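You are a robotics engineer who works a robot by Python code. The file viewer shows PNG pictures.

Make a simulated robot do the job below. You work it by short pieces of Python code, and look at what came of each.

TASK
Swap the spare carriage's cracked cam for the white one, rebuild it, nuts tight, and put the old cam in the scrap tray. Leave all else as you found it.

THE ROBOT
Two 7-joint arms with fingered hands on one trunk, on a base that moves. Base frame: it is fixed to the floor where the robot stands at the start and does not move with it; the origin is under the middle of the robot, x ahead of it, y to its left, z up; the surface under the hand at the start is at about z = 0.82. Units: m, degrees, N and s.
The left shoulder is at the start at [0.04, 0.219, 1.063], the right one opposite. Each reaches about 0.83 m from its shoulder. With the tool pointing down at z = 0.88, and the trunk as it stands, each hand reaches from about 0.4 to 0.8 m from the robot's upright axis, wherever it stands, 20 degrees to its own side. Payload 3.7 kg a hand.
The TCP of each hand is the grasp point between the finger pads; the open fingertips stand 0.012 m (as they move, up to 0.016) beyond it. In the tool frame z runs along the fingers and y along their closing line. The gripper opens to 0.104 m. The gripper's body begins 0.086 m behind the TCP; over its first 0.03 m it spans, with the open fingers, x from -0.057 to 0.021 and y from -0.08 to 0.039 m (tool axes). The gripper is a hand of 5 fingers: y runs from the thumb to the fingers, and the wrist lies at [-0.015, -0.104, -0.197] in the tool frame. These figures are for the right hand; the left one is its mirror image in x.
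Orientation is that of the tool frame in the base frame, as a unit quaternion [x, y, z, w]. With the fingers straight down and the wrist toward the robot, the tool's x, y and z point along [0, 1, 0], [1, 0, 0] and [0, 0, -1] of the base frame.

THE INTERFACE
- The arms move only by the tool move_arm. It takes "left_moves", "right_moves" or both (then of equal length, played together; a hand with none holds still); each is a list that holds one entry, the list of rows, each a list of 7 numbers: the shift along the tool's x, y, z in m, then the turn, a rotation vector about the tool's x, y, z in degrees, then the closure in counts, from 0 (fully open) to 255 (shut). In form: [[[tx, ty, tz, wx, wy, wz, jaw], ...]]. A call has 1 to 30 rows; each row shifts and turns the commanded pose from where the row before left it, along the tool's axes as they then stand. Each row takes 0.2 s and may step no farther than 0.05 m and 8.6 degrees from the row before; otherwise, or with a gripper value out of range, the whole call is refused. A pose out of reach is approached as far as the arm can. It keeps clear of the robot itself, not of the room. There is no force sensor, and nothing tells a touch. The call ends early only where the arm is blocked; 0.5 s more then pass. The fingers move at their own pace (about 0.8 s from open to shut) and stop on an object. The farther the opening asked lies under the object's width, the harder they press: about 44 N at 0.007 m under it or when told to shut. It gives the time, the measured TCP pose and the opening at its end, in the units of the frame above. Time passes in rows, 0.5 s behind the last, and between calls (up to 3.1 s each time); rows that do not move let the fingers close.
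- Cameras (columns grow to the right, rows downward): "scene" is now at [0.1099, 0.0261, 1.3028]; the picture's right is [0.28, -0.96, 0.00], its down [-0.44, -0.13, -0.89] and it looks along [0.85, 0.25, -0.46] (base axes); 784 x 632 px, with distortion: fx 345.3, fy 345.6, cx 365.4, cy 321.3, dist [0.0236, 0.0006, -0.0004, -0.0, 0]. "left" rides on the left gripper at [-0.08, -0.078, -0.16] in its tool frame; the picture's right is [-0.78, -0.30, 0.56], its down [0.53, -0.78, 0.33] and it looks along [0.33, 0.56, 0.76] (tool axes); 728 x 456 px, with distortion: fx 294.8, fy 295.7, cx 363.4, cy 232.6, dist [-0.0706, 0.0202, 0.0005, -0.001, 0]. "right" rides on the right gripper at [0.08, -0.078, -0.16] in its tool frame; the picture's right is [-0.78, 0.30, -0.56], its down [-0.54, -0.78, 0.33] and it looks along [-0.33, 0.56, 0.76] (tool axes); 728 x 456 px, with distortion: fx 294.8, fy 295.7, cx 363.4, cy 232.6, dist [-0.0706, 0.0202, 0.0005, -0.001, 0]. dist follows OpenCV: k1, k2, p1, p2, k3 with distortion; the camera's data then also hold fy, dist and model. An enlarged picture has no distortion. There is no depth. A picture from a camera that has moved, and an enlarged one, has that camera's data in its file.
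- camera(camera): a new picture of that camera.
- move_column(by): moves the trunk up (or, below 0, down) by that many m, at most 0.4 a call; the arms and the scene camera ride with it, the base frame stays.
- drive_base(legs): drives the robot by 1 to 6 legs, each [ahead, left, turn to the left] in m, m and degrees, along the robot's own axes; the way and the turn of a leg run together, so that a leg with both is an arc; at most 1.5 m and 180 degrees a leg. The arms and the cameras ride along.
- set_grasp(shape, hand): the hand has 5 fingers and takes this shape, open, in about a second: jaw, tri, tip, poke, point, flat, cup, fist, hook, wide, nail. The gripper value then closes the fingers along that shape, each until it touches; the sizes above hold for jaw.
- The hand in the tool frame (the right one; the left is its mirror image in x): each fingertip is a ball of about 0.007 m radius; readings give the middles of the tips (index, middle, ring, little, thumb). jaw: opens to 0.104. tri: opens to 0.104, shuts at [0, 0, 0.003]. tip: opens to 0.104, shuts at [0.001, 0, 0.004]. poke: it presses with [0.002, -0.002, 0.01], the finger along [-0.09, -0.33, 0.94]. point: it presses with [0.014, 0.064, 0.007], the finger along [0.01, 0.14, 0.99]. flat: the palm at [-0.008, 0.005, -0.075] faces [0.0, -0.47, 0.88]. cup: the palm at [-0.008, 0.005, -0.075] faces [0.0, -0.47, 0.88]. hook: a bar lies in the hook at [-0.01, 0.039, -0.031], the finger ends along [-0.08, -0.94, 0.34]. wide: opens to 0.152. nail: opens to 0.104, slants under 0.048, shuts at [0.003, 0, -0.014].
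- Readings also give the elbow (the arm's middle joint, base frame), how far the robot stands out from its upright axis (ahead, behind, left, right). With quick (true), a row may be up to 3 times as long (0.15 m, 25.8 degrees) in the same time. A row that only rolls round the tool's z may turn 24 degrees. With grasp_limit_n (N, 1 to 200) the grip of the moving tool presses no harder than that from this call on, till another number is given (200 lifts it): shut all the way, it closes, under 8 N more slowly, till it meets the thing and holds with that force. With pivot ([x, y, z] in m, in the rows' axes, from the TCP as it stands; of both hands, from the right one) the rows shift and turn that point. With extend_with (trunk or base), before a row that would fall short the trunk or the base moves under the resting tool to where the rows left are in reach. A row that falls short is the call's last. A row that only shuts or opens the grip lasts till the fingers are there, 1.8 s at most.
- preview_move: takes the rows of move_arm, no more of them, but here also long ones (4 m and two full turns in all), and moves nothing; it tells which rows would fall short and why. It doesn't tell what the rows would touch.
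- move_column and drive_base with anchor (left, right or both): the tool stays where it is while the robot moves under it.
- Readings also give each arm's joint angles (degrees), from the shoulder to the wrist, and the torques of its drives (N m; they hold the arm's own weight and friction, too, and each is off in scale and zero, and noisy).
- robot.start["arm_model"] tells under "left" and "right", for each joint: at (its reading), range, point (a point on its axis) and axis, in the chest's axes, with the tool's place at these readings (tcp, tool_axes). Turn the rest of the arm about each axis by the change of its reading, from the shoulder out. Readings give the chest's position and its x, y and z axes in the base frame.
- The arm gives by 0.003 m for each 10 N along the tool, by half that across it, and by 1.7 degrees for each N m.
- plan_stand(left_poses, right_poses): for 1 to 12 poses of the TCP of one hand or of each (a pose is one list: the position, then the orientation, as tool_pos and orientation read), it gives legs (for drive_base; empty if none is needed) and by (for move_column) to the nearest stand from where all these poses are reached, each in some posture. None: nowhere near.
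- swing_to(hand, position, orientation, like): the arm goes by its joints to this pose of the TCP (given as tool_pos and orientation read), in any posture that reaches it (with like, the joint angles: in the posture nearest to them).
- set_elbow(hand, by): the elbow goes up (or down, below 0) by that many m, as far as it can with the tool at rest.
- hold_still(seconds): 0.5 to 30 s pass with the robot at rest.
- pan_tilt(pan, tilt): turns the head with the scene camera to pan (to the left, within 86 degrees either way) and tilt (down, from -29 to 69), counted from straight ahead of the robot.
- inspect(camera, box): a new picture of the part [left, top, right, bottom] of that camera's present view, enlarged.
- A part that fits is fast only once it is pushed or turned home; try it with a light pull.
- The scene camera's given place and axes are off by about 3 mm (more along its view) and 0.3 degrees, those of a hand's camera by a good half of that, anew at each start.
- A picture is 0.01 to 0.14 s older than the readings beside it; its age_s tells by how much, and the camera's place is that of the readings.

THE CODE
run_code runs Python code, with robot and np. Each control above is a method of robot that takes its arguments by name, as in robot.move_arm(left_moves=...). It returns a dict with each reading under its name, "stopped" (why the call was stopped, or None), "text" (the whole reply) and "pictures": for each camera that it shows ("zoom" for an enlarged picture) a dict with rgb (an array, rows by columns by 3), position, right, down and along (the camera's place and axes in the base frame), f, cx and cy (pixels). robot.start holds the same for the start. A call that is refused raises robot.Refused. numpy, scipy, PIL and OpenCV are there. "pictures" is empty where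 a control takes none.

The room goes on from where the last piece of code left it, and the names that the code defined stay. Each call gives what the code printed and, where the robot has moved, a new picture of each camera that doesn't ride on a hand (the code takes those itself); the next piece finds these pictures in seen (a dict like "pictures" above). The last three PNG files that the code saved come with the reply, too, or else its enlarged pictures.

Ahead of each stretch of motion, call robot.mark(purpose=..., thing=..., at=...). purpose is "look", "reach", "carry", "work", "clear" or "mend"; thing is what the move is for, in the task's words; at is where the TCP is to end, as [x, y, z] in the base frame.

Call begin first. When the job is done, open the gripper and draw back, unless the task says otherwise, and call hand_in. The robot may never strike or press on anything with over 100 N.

Request:
begin()

```text
The code runs in /workdir/runs/start0.
t: 0.0
left_tool_pos: [0.4383, 0.2887, 1.0241]
left_orientation: [0.707, 0.707, 0.0, 0.0]
left_finger_gap: 0.1035
left_shape: jaw
left_fingertips: [[-0.0062, 0.0585, 0.0034], [0.0111, 0.0593, 0.0039], [0.0286, 0.0605, 0.0006], [0.0432, 0.0568, -0.019], [0.0005, -0.059, 0.0019]]
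left_joint angles: [72.0, 58.5, -31.7, 119.3, 70.6, -108.3, 43.7]
left_joint torques: [11.7, 2.42, 3.95, -1.04, -0.45, 0.6, -0.06]
left_elbow: [0.2159, 0.483, 1.025]
right_tool_pos: [0.5108, -0.2066, 1.0373]
right_orientation: [0.707, 0.708, 0.0, 0.0]
right_finger_gap: 0.1036
right_shape: jaw
right_fingertips: [[0.0063, 0.0578, 0.0028], [-0.0107, 0.0583, 0.004], [-0.028, 0.0587, 0.0005], [-0.0428, 0.0577, -0.0199], [-0.0007, -0.0594, 0.0025]]
right_joint angles: [85.5, 41.9, -49.1, 104.7, -117.1, 105.9, -132.1]
right_joint torques: [9.58, 2.31, 8.44, 0.22, -0.53, -0.5, 0.05]
right_elbow: [0.2867, -0.4184, 1.0563]
trunk travel left (down, up): [-0.3, 0.171]
robot x, y, heading: [-0.0008, -0.0018, 0.0]
stands out: [0.588, 0.398, 0.564, 0.498]
chest position: [0.0019, 0.0019, 1.0621]
chest axes: [[1.0, 0.0, -0.0016], [0.0, 1.0, -0.0004], [0.0016, 0.0004, 1.0]]
head pan, tilt: [16.2, 27.4]
at 0 s; pictures: scene
```

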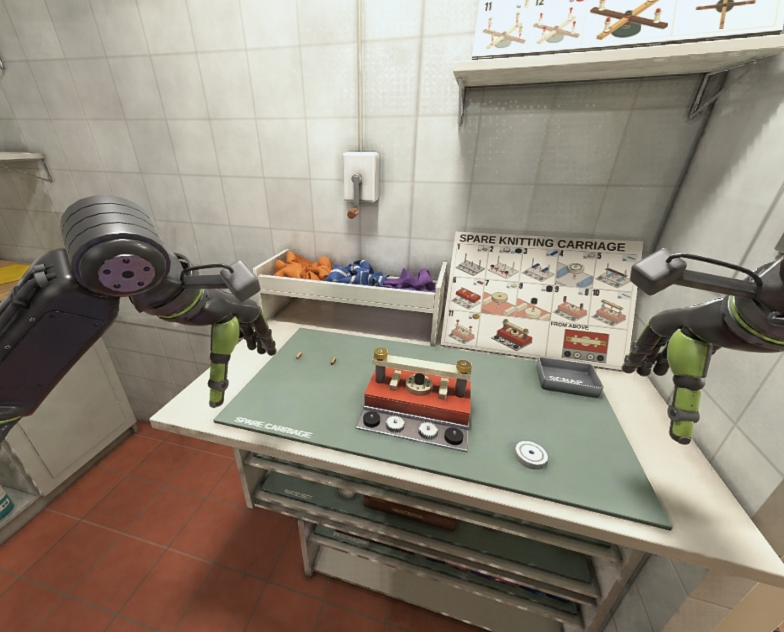

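```python
from PIL import Image
import cv2
def save(p,name):
    Image.fromarray(p['rgb']).save(name)
r=robot.inspect(camera='scene',box=[440,225,650,375]); save(r['pictures']['zoom'],'sheet.png'); print(r['text'])
r=robot.inspect(camera='scene',box=[345,335,490,460]); save(r['pictures']['zoom'],'car.png'); z0=r['pictures']['zoom']
print({k:v for k,v in z0.items() if k!='rgb'}, z0['rgb'].shape)
print(robot.start.keys())
print(robot.start['arm_model'])
print({k:v for k,v in robot.start['pictures']['scene'].items() if k!='rgb'})
```

```text
3.81 times; it has an f, cx and cy of its own
{'position': array([0.1099, 0.0261, 1.3028]), 'right': array([ 0.2791, -0.9603,  0.    ]), 'down': array([-0.4432, -0.1288, -0.8871]), 'along': array([ 0.8518,  0.2476, -0.4616]), 'f': 1765.8, 'cx': 126.5, 'cy': -69.9, 'age_s': 0.031} (636, 784, 3)
dict_keys(['stopped', 'text', 't', 'left_tool_pos', 'left_orientation', 'left_finger_gap', 'left_shape', 'left_fingertips', 'left_joint angles', 'left_joint torques', 'left_elbow', 'right_tool_pos', 'right_orientation', 'right_finger_gap', 'right_shape', 'right_fingertips', 'right_joint angles', 'right_joint torques', 'right_elbow', 'trunk travel left (down, up)', 'robot x, y, heading', 'stands out', 'chest position', 'chest axes', 'head pan, tilt', 'pictures', 'arm_model'])
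{'left': {'at': [71.95, 58.46, -31.67, 119.25, 70.59, -108.34, 43.72], 'range': [[-66.0, 170.0], [-23.0, 147.0], [-147.0, 147.0], [2.0, 144.0], [-164.0, 164.0], [-115.0, 115.0], [-172.0, 172.0]], 'point': [[0.0383, 0.1501, 0.0007], [0.0383, 0.2187, 0.0007], [0.0856, 0.2998, -0.0146], [0.2099, 0.4835, -0.0369], [0.2588, 0.4342, 0.0292], [0.3299, 0.3035, 0.1615], [0.3631, 0.3036, 0.1176]], 'axis': [[0.0, -1.0, -0.0004], [0.3083, -0.0004, 0.9513], [-0.4976, -0.8523, 0.1609], [0.5282, -0.4449, -0.7232], [-0.3571, 0.6564, -0.6646], [-0.5511, -0.7225, -0.4175], [-0.6036, -0.0004, 0.7973]], 'slides': [False, False, False, False, False, False, False], 'tcp': [0.4347, 0.2886, -0.0355], 'tool_axes': [[0.0, 1.0, 0.0005], [1.0, 0.0, 0.0022], [0.0022, 0.0005, -1.0]]}, 'right': {'at': [85.46, 41.91, -49.12, 104.68, -117.11, 105.93, -132.09], 'range': [[-66.0, 170.0], [-23.0, 147.0], [-147.0, 147.0], [2.0, 144.0], [-164.0, 164.0], [-115.0, 115.0], [-172.0, 172.0]], 'point': [[0.0383, -0.1511, 0.0006], [0.0383, -0.2196, 0.0006], [0.1089, -0.2832, -0.005], [0.2847, -0.4202, -0.0056], [0.3345, -0.3635, 0.0534], [0.4038, -0.2214, 0.1745], [0.437, -0.2214, 0.1307]], 'axis': [[0.0, -1.0, -0.0004], [-0.0775, 0.0004, -0.997], [0.742, -0.6679, -0.058], [-0.3773, -0.4875, 0.7874], [0.3481, 0.7133, 0.6083], [-0.592, 0.6704, -0.4474], [0.6035, 0.0007, -0.7974]], 'slides': [False, False, False, False, False, False, False], 'tcp': [0.5087, -0.2063, -0.0225], 'tool_axes': [[-0.0004, 1.0, 0.0006], [1.0, 0.0004, 0.0021], [0.0021, 0.0006, -1.0]]}}
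{'position': array([0.1099, 0.0261, 1.3028]), 'right': array([ 0.2791, -0.9603,  0.    ]), 'down': array([-0.4432, -0.1288, -0.8871]), 'along': array([ 0.8518,  0.2476, -0.4616]), 'f': 345.3, 'cx': 365.4, 'cy': 321.3, 'fy': 345.6, 'dist': array([ 0.0236,  0.0006, -0.0004, -0.    ,  0.    ]), 'model': 'radial', 'age_s': 0.031}
at 0 s; pictures: sheet.png, car.png
```

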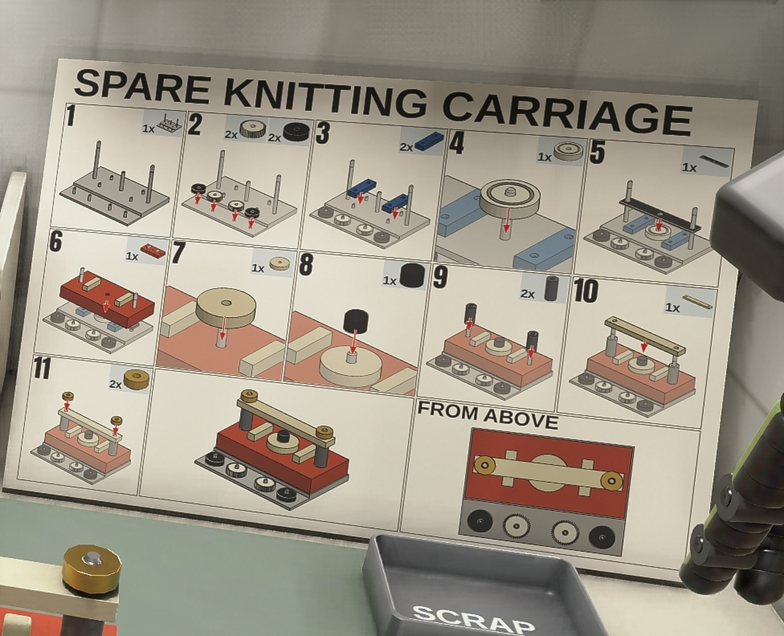

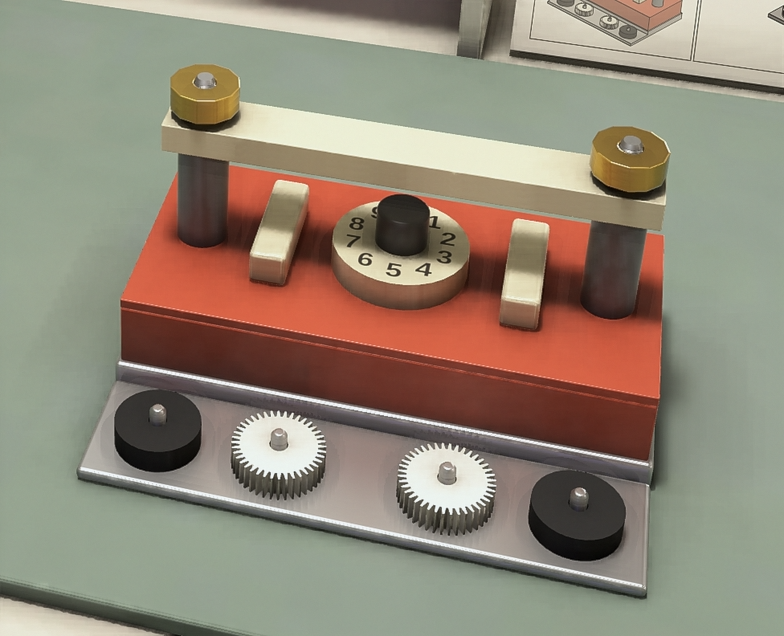

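```python
r=robot.inspect(camera='scene',box=[450,245,560,305]); save(r['pictures']['zoom'],'s1.png')
r=robot.inspect(camera='scene',box=[540,245,645,310]); save(r['pictures']['zoom'],'s2.png')
r=robot.inspect(camera='scene',box=[440,280,550,355]); save(r['pictures']['zoom'],'s3.png')
```

```text
at 0 s; pictures: s1.png, s2.png, s3.png
```

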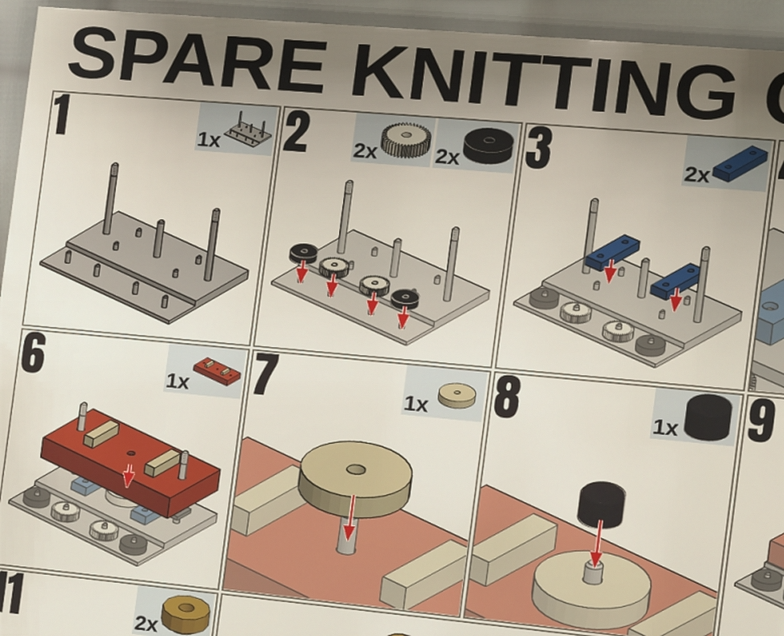

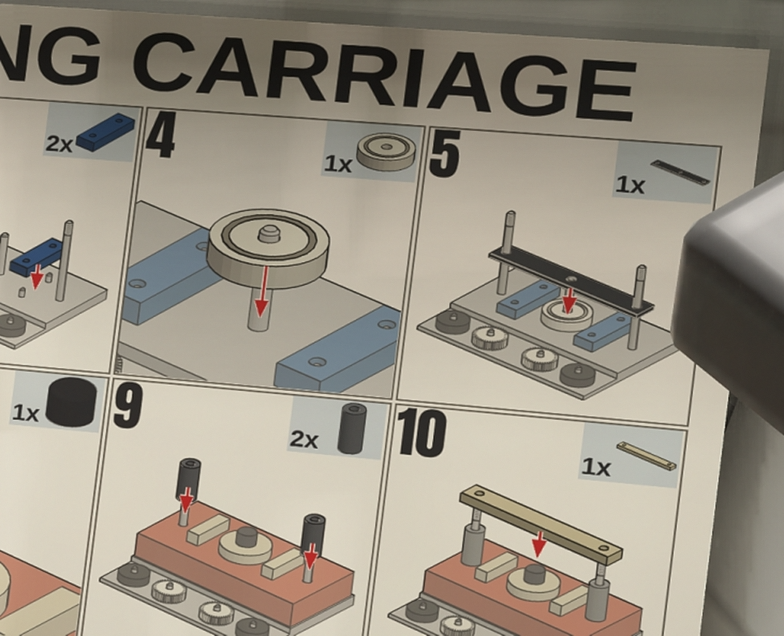

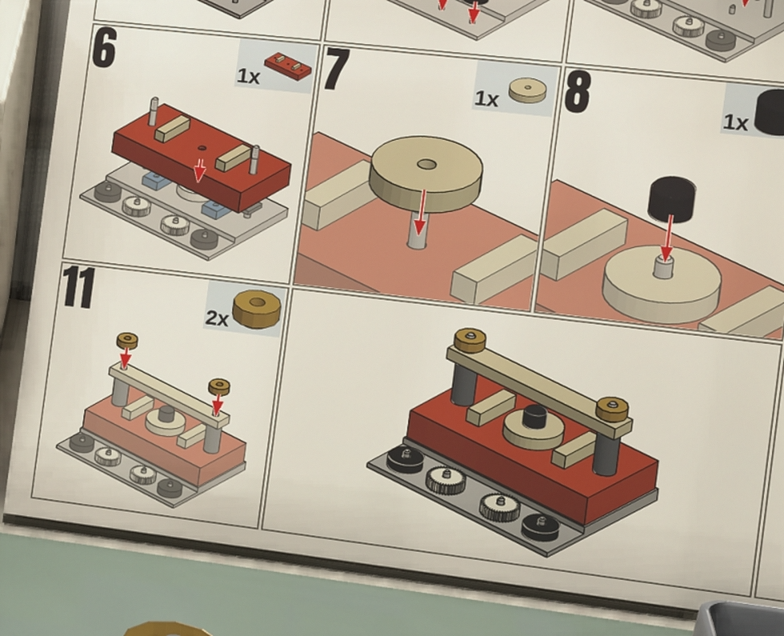

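```python
r=robot.inspect(camera='scene',box=[535,285,645,370]); save(r['pictures']['zoom'],'s1.png')
r=robot.inspect(camera='scene',box=[490,345,620,480]); save(r['pictures']['zoom'],'s2.png')
r=robot.inspect(camera='scene',box=[220,320,370,445]); save(r['pictures']['zoom'],'s3.png')
```

```text
at 0 s; pictures: s1.png, s2.png, s3.png
```

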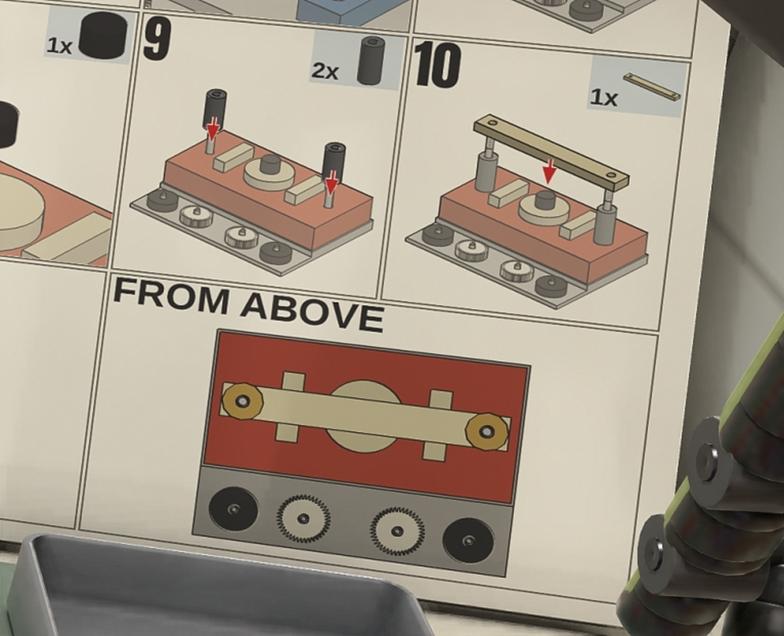

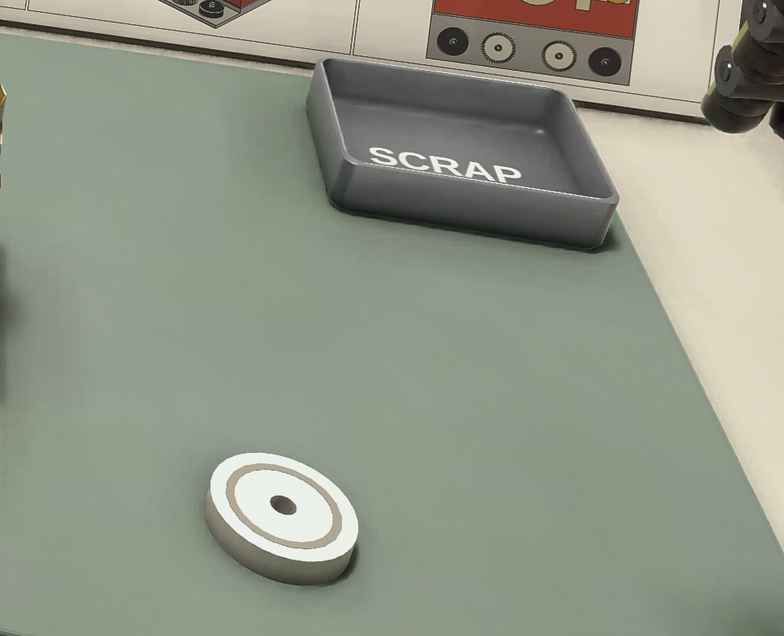

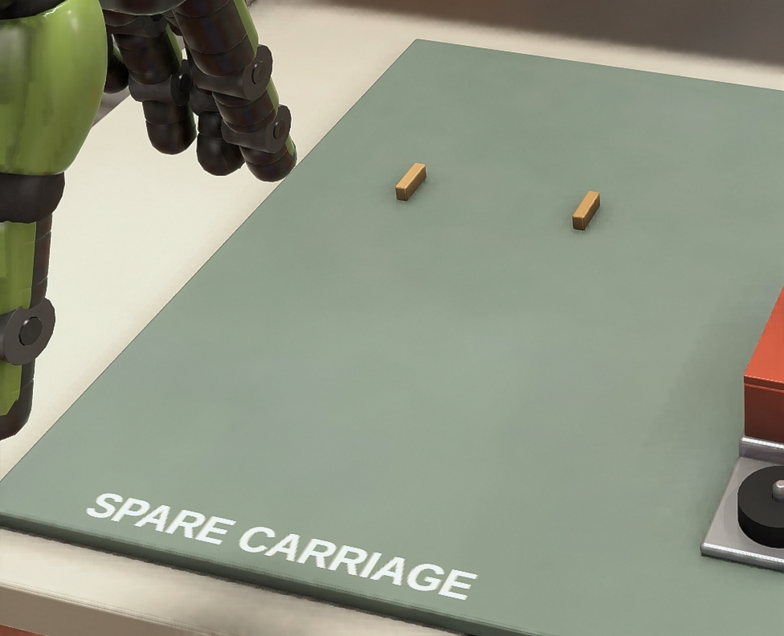

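```python
L0=robot.camera(camera='left')['pictures']['left']; save(L0,'l.png')
R0=robot.camera(camera='right')['pictures']['right']; save(R0,'r.png')
S0=robot.start['pictures']['scene']
for p in (L0,R0): print({k:v for k,v in p.items() if k!='rgb'})
```

```text
{'position': array([0.3602, 0.2085, 1.1835]), 'right': array([-0.2955, -0.7769, -0.556 ]), 'down': array([-0.7776,  0.5336, -0.3325]), 'along': array([ 0.555 ,  0.3341, -0.7617]), 'f': 294.8, 'cx': 363.4, 'cy': 232.6, 'fy': 295.7, 'dist': array([-0.0706,  0.0202,  0.0005, -0.001 ,  0.    ]), 'model': 'radial', 'age_s': 0.027}
{'position': array([ 0.4346, -0.1265,  1.198 ]), 'right': array([ 0.2975, -0.7755,  0.5569]), 'down': array([-0.7764, -0.536 , -0.3316]), 'along': array([ 0.5556, -0.3337, -0.7615]), 'f': 294.8, 'cx': 363.4, 'cy': 232.6, 'fy': 295.7, 'dist': array([-0.0706,  0.0202,  0.0005, -0.001 ,  0.    ]), 'model': 'radial', 'age_s': 0.051}
at 0 s; pictures: l.png, r.png
```

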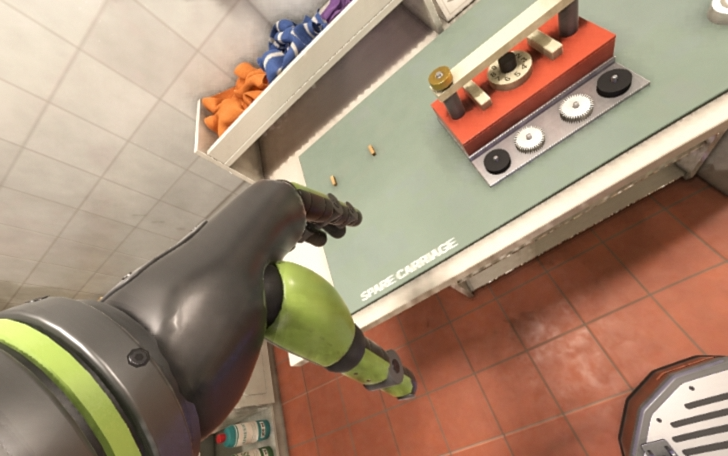

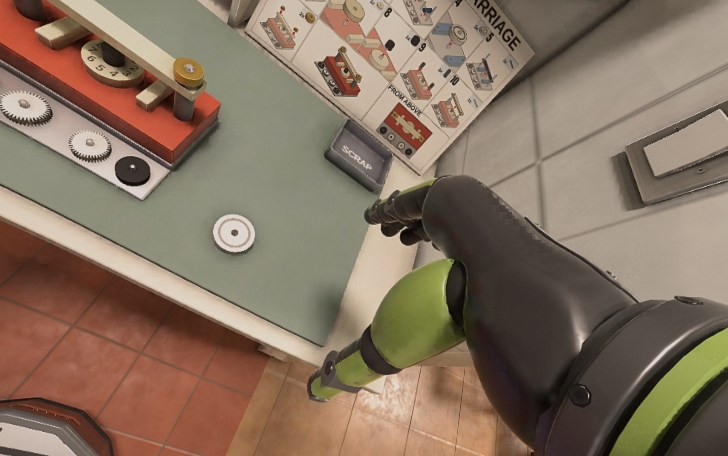

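```python
ZL=robot.inspect(camera='left',box=[420,0,660,190])['pictures']['zoom']; save(ZL,'l.png')
ZR=robot.inspect(camera='right',box=[0,0,270,265])['pictures']['zoom']; save(ZR,'r.png')
ZS=z0
for p in (ZL,ZR): print({k:v for k,v in p.items() if k!='rgb'},p['rgb'].shape)
def ray(p,u,v):
    f=p['f']; fy=p.get('fy',f)
    if 'dist' in p and p['dist'] is not None:
        K=np.array([[f,0,p['cx']],[0,fy,p['cy']],[0,0,1.]])
        x,y=cv2.undistortPointsIter(np.array([[[u,v]]],float),K,np.array(p['dist'],float),None,None,(3,100,1e-9))[0,0]
    else: x,y=(u-p['cx'])/f,(v-p['cy'])/fy
    d=x*np.array(p['right'])+y*np.array(p['down'])+np.array(p['along'])
    return np.array(p['position'],float),d/np.linalg.norm(d)
def proj(p,P):
    P=np.atleast_2d(np.array(P,float))-np.array(p['position'])
    x=P@p['right']; y=P@p['down']; z=P@p['along']; x=x/z;y=y/z
    if 'dist' in p and p['dist'] is not None:
        k1,k2,p1,p2,k3=p['dist']; r2=x*x+y*y; s=1+k1*r2+k2*r2**2+k3*r2**3
        x,y=x*s+2*p1*x*y+p2*(r2+2*x*x), y*s+p1*(r2+2*y*y)+2*p2*x*y
    return np.squeeze(np.stack([p['cx']+p['f']*x,p['cy']+p.get('fy',p['f'])*y],-1))
def onz(p,u,v,z):
    o,d=ray(p,u,v); return o+d*(z-o[2])/d[2]
def tri(*obs):
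    A=np.zeros((3,3));b=np.zeros(3);rs=[]
    for p,u,v in obs:
        o,d=ray(p,u,v);M=np.eye(3)-np.outer(d,d);A+=M;b+=M@o;rs.append((o,M))
    P=np.linalg.solve(A,b)
    return P,[round(float(np.linalg.norm(M@(P-o)))*1000,1) for o,M in rs]
np.set_printoptions(precision=4,suppress=True,linewidth=150)
```

```text
{'position': array([0.3602, 0.2085, 1.1835]), 'right': array([-0.2955, -0.7769, -0.556 ]), 'down': array([-0.7776,  0.5336, -0.3325]), 'along': array([ 0.555 ,  0.3341, -0.7617]), 'f': 650.6, 'cx': -49.4, 'cy': 547.5, 'age_s': 0.027} (453, 728, 3)
{'position': array([ 0.4346, -0.1265,  1.198 ]), 'right': array([ 0.2975, -0.7755,  0.5569]), 'down': array([-0.7764, -0.536 , -0.3316]), 'along': array([ 0.5556, -0.3337, -0.7615]), 'f': 476.6, 'cx': 644.4, 'cy': 398.1, 'age_s': 0.051} (453, 728, 3)
at 0 s; pictures: l.png, r.png
```

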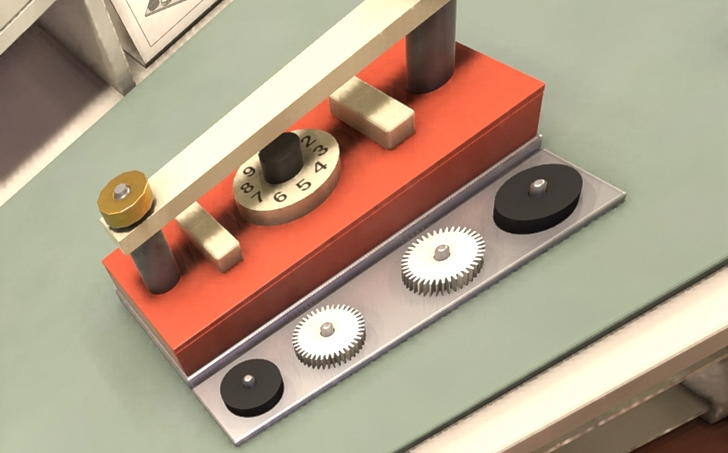

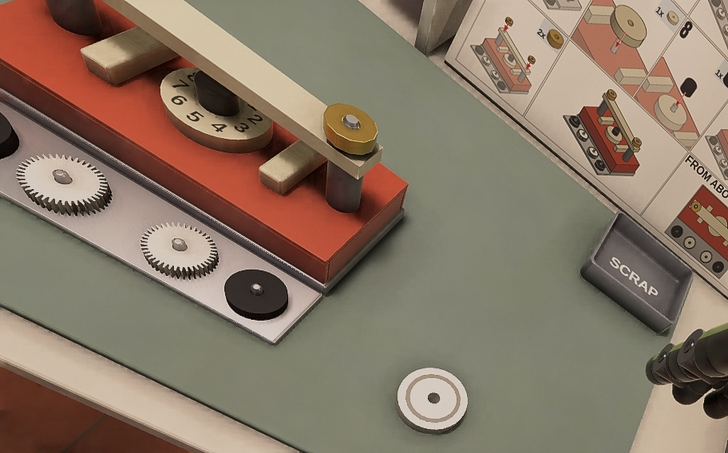

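```python
pts={
'pinA':[(ZS,158,409),(ZL,249,379)],
'pinB':[(ZS,279,434),(ZL,326,327),(ZR,60,175)],
'pinC':[(ZS,448,467),(ZL,442,250),(ZR,178,243)],
'pinD':[(ZS,579,492),(ZL,540,184),(ZR,256,288)],
'studL':[(ZS,205,77),(ZL,121,189)],
'studR':[(ZS,631,141),(ZR,352,120)],
'covFL':[(ZS,121,299),(ZL,175,350)],
'covFR':[(ZS,659,397),(ZL,545,86),(ZR,329,262)],
'covBR':[(ZS,664,236),(ZR,408,184)],
'plFL':[(ZS,79,469),(ZL,237,443)],
'plFR':[(ZS,646,590),(ZL,626,194),(ZR,274,342)],
}
for k,o in pts.items(): print(k,*tri(*o))
ZC=robot.inspect(camera='scene',box=[505,430,560,478])['pictures']['zoom']; save(ZC,'a.png')
ZCR=robot.inspect(camera='right',box=[200,205,270,262])['pictures']['zoom']; save(ZCR,'b.png')
```

```text
pinA [0.5807 0.1514 0.8535] [0.4, 0.4]
pinB [0.5834 0.1071 0.8508] [0.3, 0.7, 0.4]
pinC [0.584  0.0472 0.8503] [0.7, 1.2, 0.5]
pinD [0.5841 0.0022 0.8508] [0.7, 1.3, 0.6]
studL [0.6566 0.1549 0.9478] [1.0, 1.0]
studR [ 0.6639 -0.0003  0.9452] [0.3, 0.3]
covFL [0.609  0.1737 0.8765] [0.5, 0.5]
covFR [ 0.617  -0.0212  0.87  ] [1.2, 2.4, 1.3]
covBR [ 0.7103 -0.0204  0.8737] [0.5, 0.5]
plFL [0.5593 0.1746 0.8386] [0.1, 0.1]
plFR [ 0.5645 -0.0224  0.8333] [0.6, 1.3, 1.4]
at 0 s; pictures: a.png, b.png
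```

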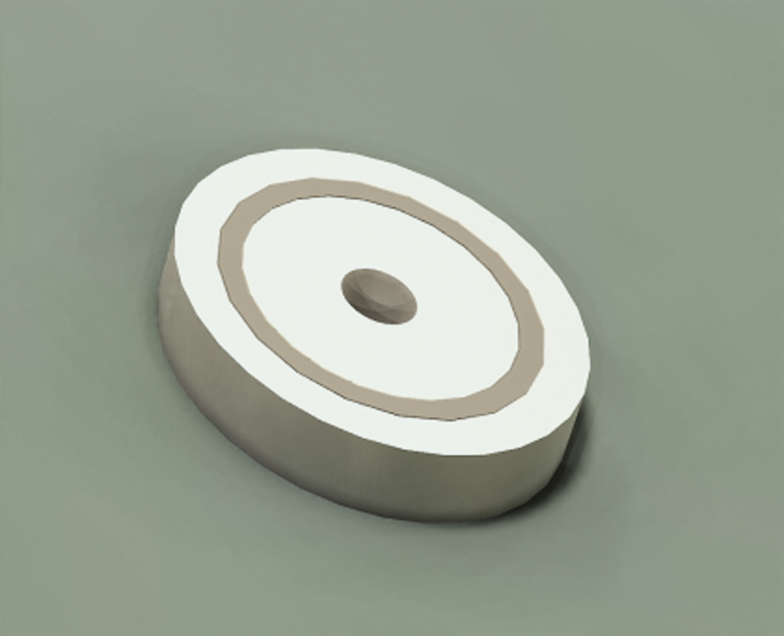

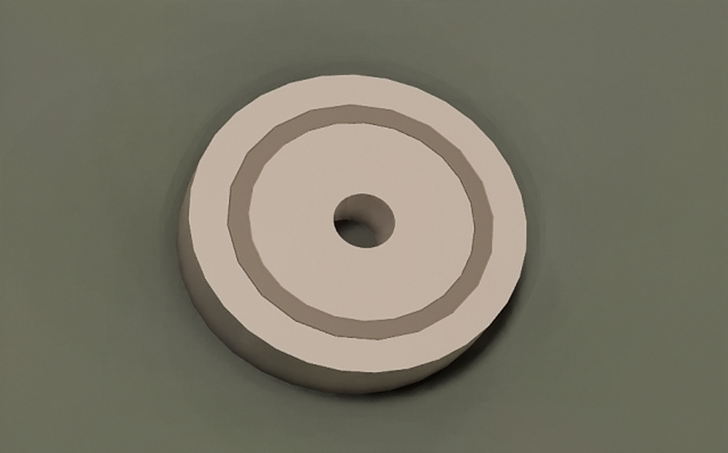

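```python
ZnL=robot.inspect(camera='scene',box=[360,342,405,390])['pictures']['zoom']; save(ZnL,'a.png')
ZnR=robot.inspect(camera='scene',box=[440,354,485,402])['pictures']['zoom']; save(ZnR,'b.png')
Zd=robot.inspect(camera='scene',box=[385,360,452,405])['pictures']['zoom']; save(Zd,'c.png')
print(ZnL['f'],ZnR['f'],Zd['f'])
```

```text
4587.4 4587.4 4047.1
at 0 s; pictures: a.png, b.png, c.png
```

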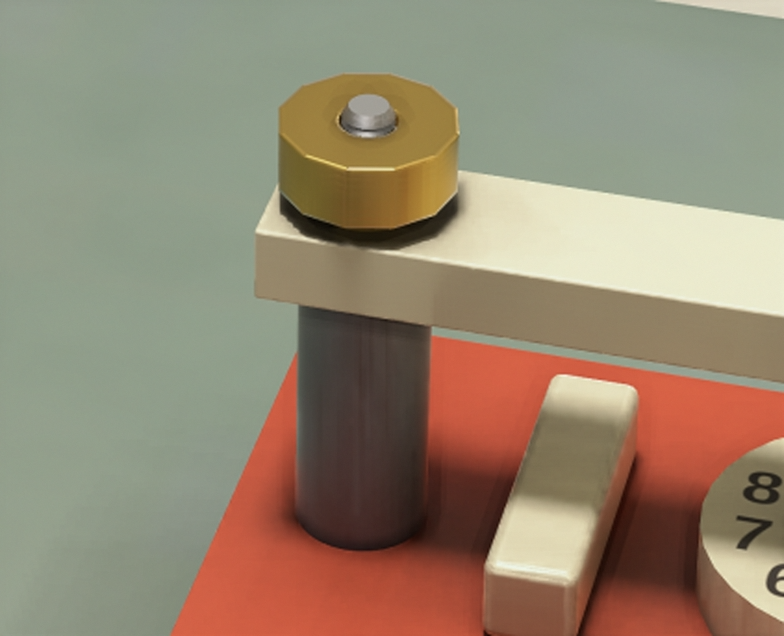

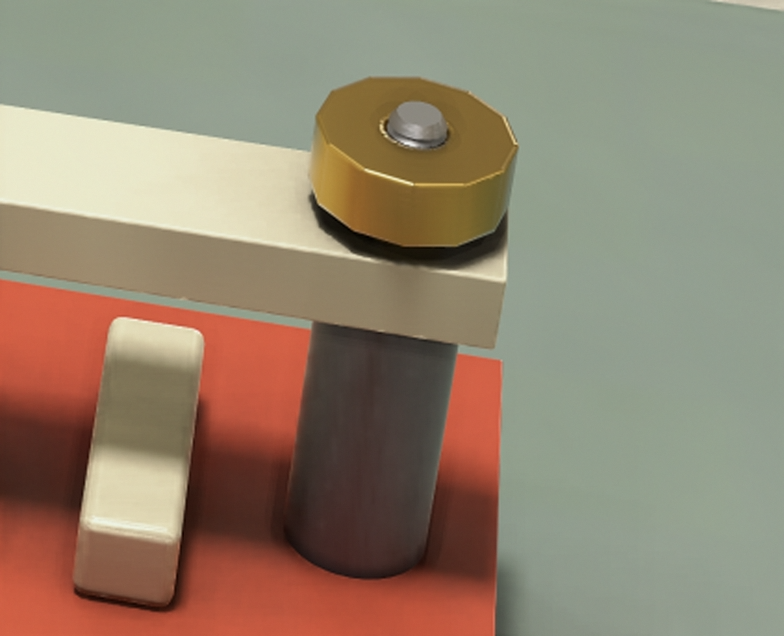

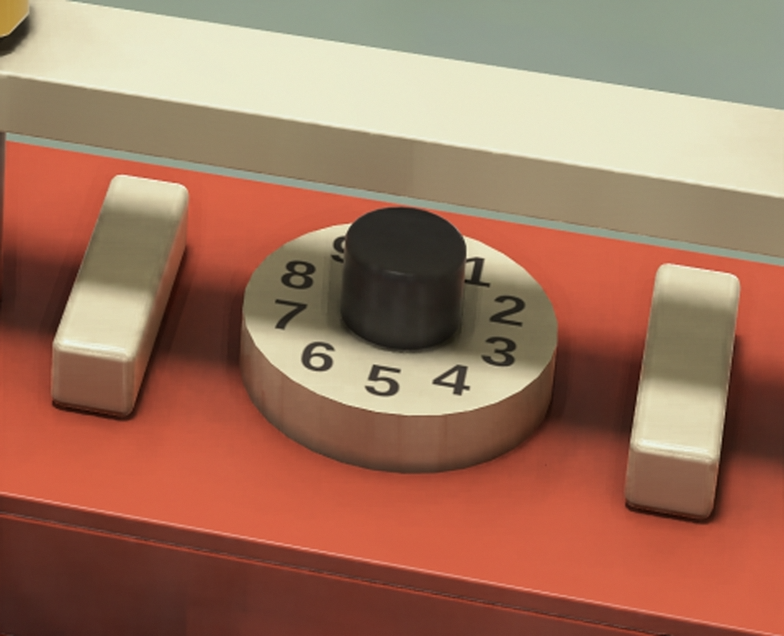

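```python
ZnLl=robot.inspect(camera='left',box=[415,58,485,128])['pictures']['zoom']; save(ZnLl,'a.png')
ZnRr=robot.inspect(camera='right',box=[150,50,230,130])['pictures']['zoom']; save(ZnRr,'b.png')
Zdl=robot.inspect(camera='left',box=[460,25,570,115])['pictures']['zoom']; save(Zdl,'c.png')
print(ZnLl['f'],ZnRr['f'],Zdl['f'])
```

```text
1786.0 1533.4 1339.9
at 0 s; pictures: a.png, b.png, c.png
```

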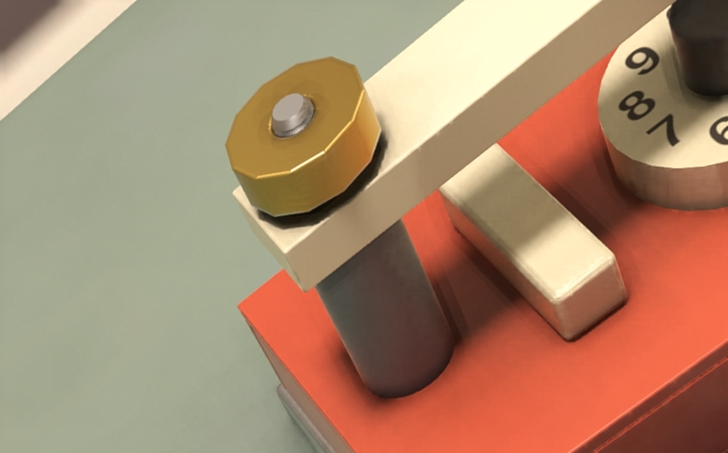

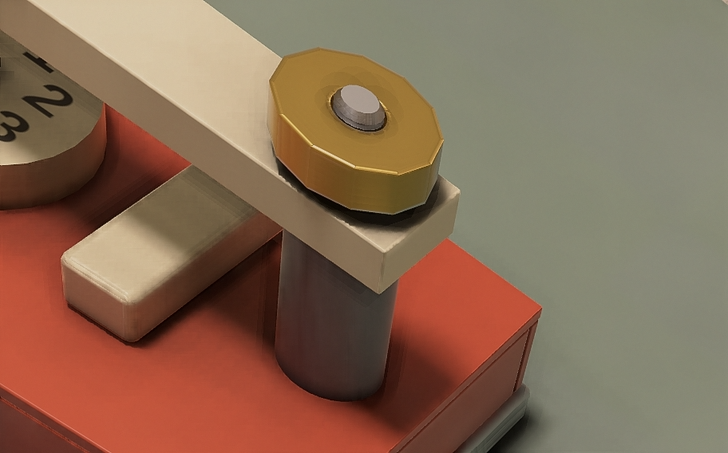

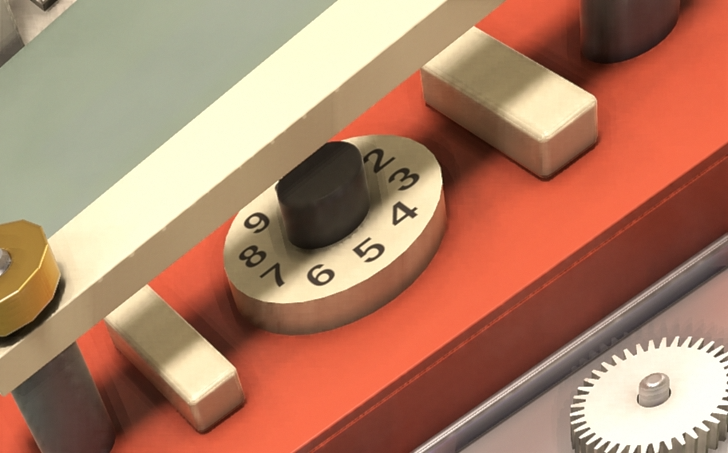

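```python
ZpS=robot.inspect(camera='scene',box=[352,395,474,455])['pictures']['zoom']; save(ZpS,'a.png')
ZpL=robot.inspect(camera='left',box=[470,60,655,190])['pictures']['zoom']; save(ZpL,'b.png')
ZpR=robot.inspect(camera='right',box=[0,90,180,205])['pictures']['zoom']; save(ZpR,'c.png')
```

```text
at 0 s; pictures: a.png, b.png, c.png
```

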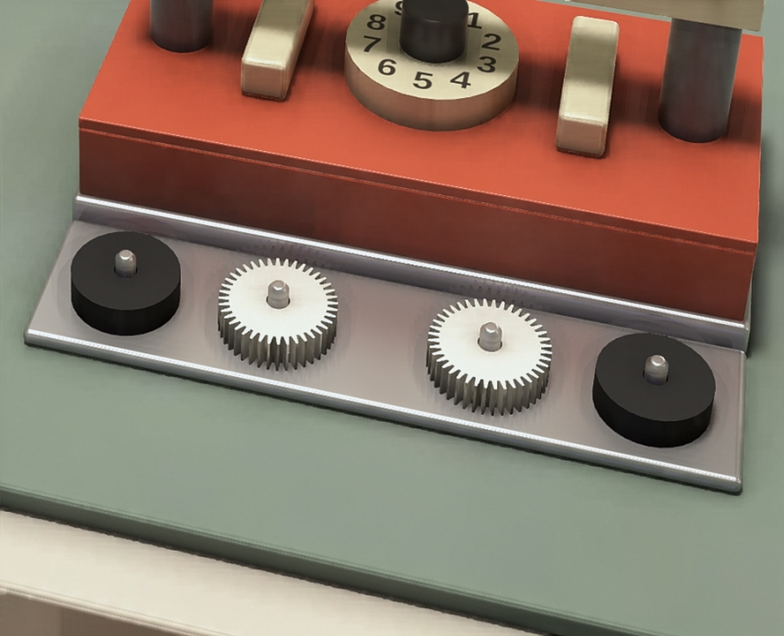

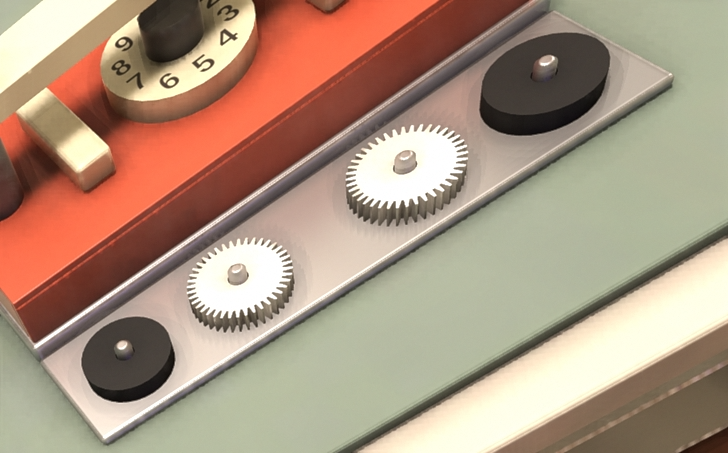

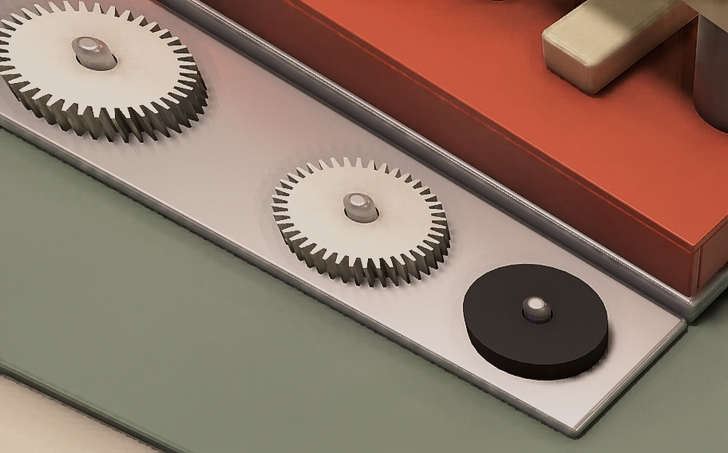

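```python
ZrS=robot.inspect(camera='scene',box=[285,340,345,375])['pictures']['zoom']; save(ZrS,'a.png')
ZrL=robot.inspect(camera='left',box=[290,130,400,200])['pictures']['zoom']; save(ZrL,'b.png')
ZtR=robot.inspect(camera='right',box=[300,105,410,205])['pictures']['zoom']; save(ZtR,'c.png')
```

```text
at 0 s; pictures: a.png, b.png, c.png
```

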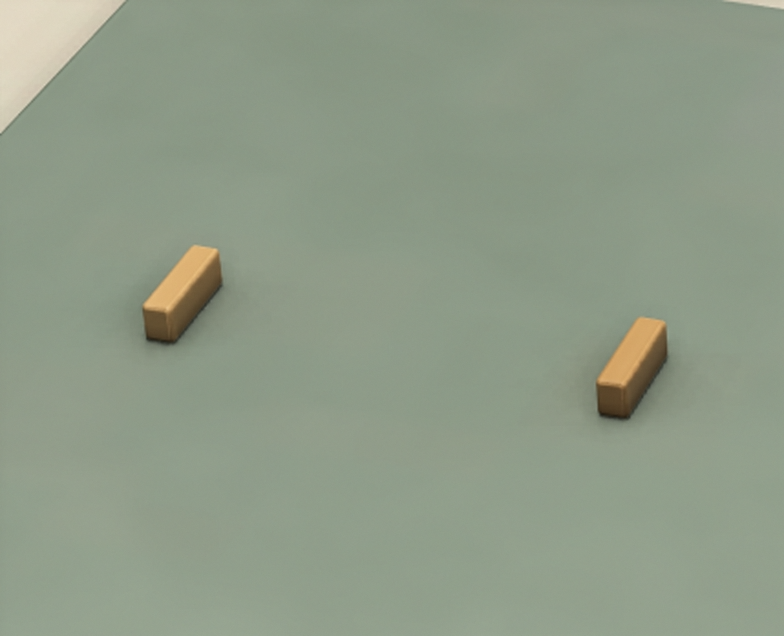

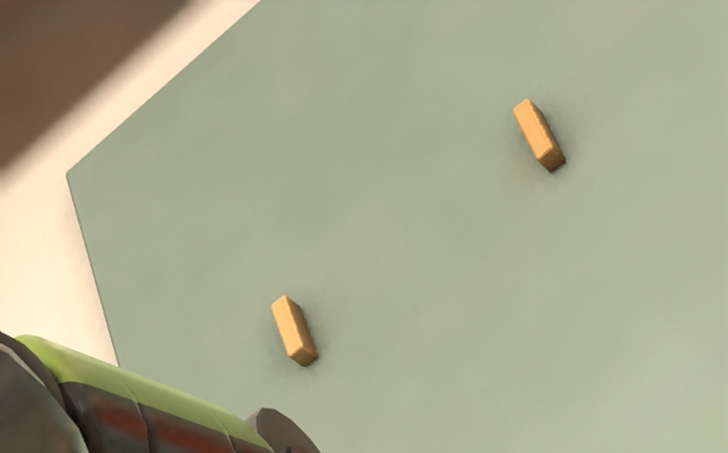

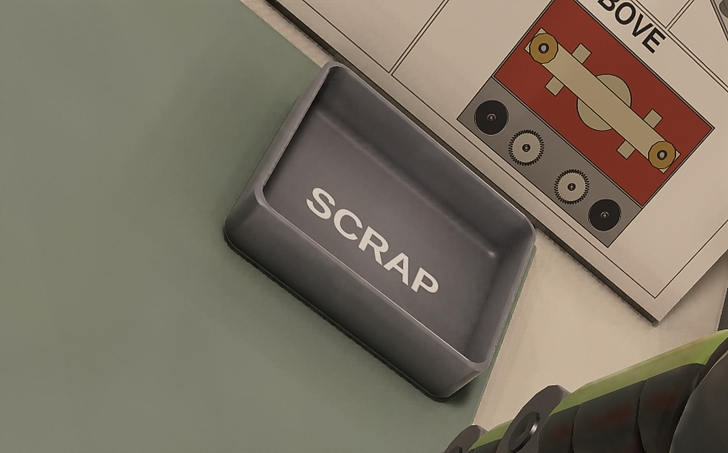

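```python
from scipy.spatial.transform import Rotation as Rot
from scipy.optimize import least_squares
ZtS=robot.inspect(camera='scene',box=[490,345,620,480])['pictures']['zoom']
ZmS=robot.inspect(camera='scene',box=[220,320,370,445])['pictures']['zoom']
def corr(p,c):
    # c: 3 shift (camera axes), 3 rot (camera axes)
    Rc=np.stack([p['right'],p['down'],p['along']],1); U,_,Vt=np.linalg.svd(Rc); Rc=U@Vt
    q=dict(p); q['position']=np.array(p['position'])+Rc@c[:3]
    R2=Rc@Rot.from_rotvec(c[3:]).as_matrix()
    q['right'],q['down'],q['along']=R2[:,0],R2[:,1],R2[:,2]
    return q
obs={
'pinA':[('S',ZpS,125.5,254.5),('L',ZpL,122,346)],
'pinB':[('S',ZpS,278,285),('L',ZpL,236.5,268.5),('R',ZpR,88,44)],
'pinC':[('S',ZpS,490.5,327),('L',ZpL,405.5,155.5),('R',ZpR,358,200)],
'pinD':[('S',ZpS,657.5,359.5),('L',ZpL,547,61),('R',ZpR,535.5,303.5)],
'studL':[('S',ZnL,368.5,106),('L',ZnLl,289,107)],
'studR':[('S',ZnR,417.5,113),('R',ZnRr,359,99)],
'hFL':[('S',ZnL,256,233),('L',ZnLl,286,256)],
'hFLb':[('S',ZnL,255,295),('L',ZnLl,305,291)],
'hFR':[('S',ZnR,505,281),('R',ZnRr,385,252)],
'hFRb':[('S',ZnR,496,347),('R',ZnRr,380,293)],
'covFL':[('S',ZpS,80,118),('L',ZpL,16,305)],
'covFR':[('S',ZpS,757,242),('L',ZL,545,86),('R',ZpR,696,248)],
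'covBR':[('S',ZnR,502,361),('R',ZnRr,542,309)],
'cam':[('S',ZC,379.5,296),('R',ZCR,364.5,220.5)],
'rest1':[('S',ZrS,182,277),('L',ZrL,290,325)],
'rest2':[('S',ZrS,632,351),('L',ZrL,533,129)],
'matBL':[('S',ZmS,416,40),('L',ZrL,66,175)],
'shA':[('S',ZtS,453,41),('R',ZtR,491,117)],
'shD':[('S',ZtS,605,62),('R',ZtR,605,214)],
}
names=list(obs)
P0=np.array([tri(*[(p,u,v) for c,p,u,v in obs[n]])[0] for n in names])
ci={'S':0,'L':1,'R':2}
def res(x):
    C=x[:18].reshape(3,6);P=x[18:].reshape(-1,3);D=dict(zip(names,P));r=[]
    for n in names:
        for c,p,u,v in obs[n]:
            r+=list((proj(corr(p,C[ci[c]]),D[n])-[u,v])/(1.0+p['f']/5000))
    r+=list(C[0,:3]/[.003,.003,.004])+list(C[0,3:]/np.radians(.3))
    for i in (1,2): r+=list(C[i,:3]/.0018)+list(C[i,3:]/np.radians(.18))
    for a,b in [('pinA','pinB'),('pinB','pinC'),('pinC','pinD'),('studL','studR'),('hFL','hFR'),('hFLb','hFRb'),('covFL','covFR'),('covFR','covBR'),('rest1','rest2')]:
        r.append((D[a][2]-D[b][2])/.0002)
    return np.array(r)
s=least_squares(res,np.r_[np.zeros(18),P0.ravel()],x_scale=1e-3)
C=s.x[:18].reshape(3,6);D=dict(zip(names,s.x[18:].reshape(-1,3)))
print(s.cost,len(s.fun)-len(s.x)); print(C[:,:3]*1000,np.degrees(C[:,3:]))
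cov=np.linalg.inv(s.jac.T@s.jac); sd=np.sqrt(np.diag(cov))[18:].reshape(-1,3)
for n,e in zip(names,sd): print(n,D[n],e*1000)
print(np.round(s.fun,1))
```

```text
8.50914419550742 36
[[ 1.2328 -1.5339  1.7341]
 [-1.0565  0.3257 -1.313 ]
 [-0.7826  0.7519  1.4734]] [[-0.2453 -0.0389  0.0105]
 [ 0.0489  0.0002 -0.1516]
 [-0.1028  0.0576  0.0682]]
pinA [0.5842 0.1514 0.8502] [2.2471 1.6322 2.9761]
pinB [0.5846 0.1065 0.8502] [2.2088 1.4953 2.9724]
pinC [0.585  0.0464 0.8502] [2.1944 1.4083 2.9692]
pinD [0.5851 0.0013 0.8503] [2.1941 1.4374 2.971 ]
studL [0.6622 0.1548 0.9444] [2.6514 1.6207 2.3499]
studR [ 0.6637 -0.0011  0.9444] [2.5834 1.4383 2.347 ]
hFL [0.6503 0.1686 0.9272] [2.598  1.6761 2.4586]
hFLb [0.6506 0.1685 0.9164] [2.612  1.6838 2.5363]
hFR [ 0.6522 -0.0151  0.9272] [2.5274 1.4591 2.4555]
hFRb [ 0.6519 -0.0154  0.9164] [2.5403 1.4654 2.5332]
covFL [0.6145 0.1739 0.8705] [2.4528 1.7358 2.8825]
covFR [ 0.6163 -0.0217  0.8704] [2.3743 1.4848 2.8789]
covBR [ 0.7121 -0.0212  0.8705] [3.0475 1.5642 2.8866]
cam [ 0.5836 -0.1242  0.8417] [2.2133 1.8645 3.0741]
rest1 [0.7501 0.3809 0.8376] [5.1301 3.6774 4.4548]
rest2 [0.7509 0.2916 0.8375] [5.0531 2.7985 4.4489]
matBL [0.8962 0.4499 0.8243] [15.2709  8.1412 10.0797]
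shA [ 0.9213 -0.2426  0.8466] [9.7893 3.8343 6.4733]
shD [ 0.9241 -0.3121  0.8452] [11.9185  5.5806  7.8354]
[-0.1 -0.2  0.2  0.   0.2 -0.5 -0.1  0.5  0.   0.3  0.4 -0.3 -0.   0.  -0.3  0.  -0.1  0.4 -0.1  0.   0.1 -0.1  0.4 -0.4  0.1  0.5  0.1 -0.1 -0.1
 -0.  -0.5  0.2  0.  -0.5  0.4 -0.7  0.3  0.7 -0.4 -0.2  0.1  0.4 -0.2 -0.4  0.   0.4  0.2  0.8 -0.6 -0.3  0.5  0.9  0.  -1.3 -0.6 -1.  -0.6  0.6
  0.6 -0.   0.2  0.1 -0.1 -0.2  0.4  0.5 -0.6  0.1 -0.5 -0.1  0.4 -0.4  0.1 -0.2  0.   0.1  0.1  0.1 -0.  -0.1 -0.2 -0.1  0.1  0.2  0.4 -0.5  0.4
 -0.8 -0.1  0.  -0.6  0.2 -0.7  0.3  0.  -0.8 -0.4  0.4  0.8 -0.6  0.3  0.4 -0.1  0.  -0.1  0.1 -0.1 -0.   0.1 -0.3  0.1]
at 0 s; pictures: 028_zoom.png, 029_zoom.png
```

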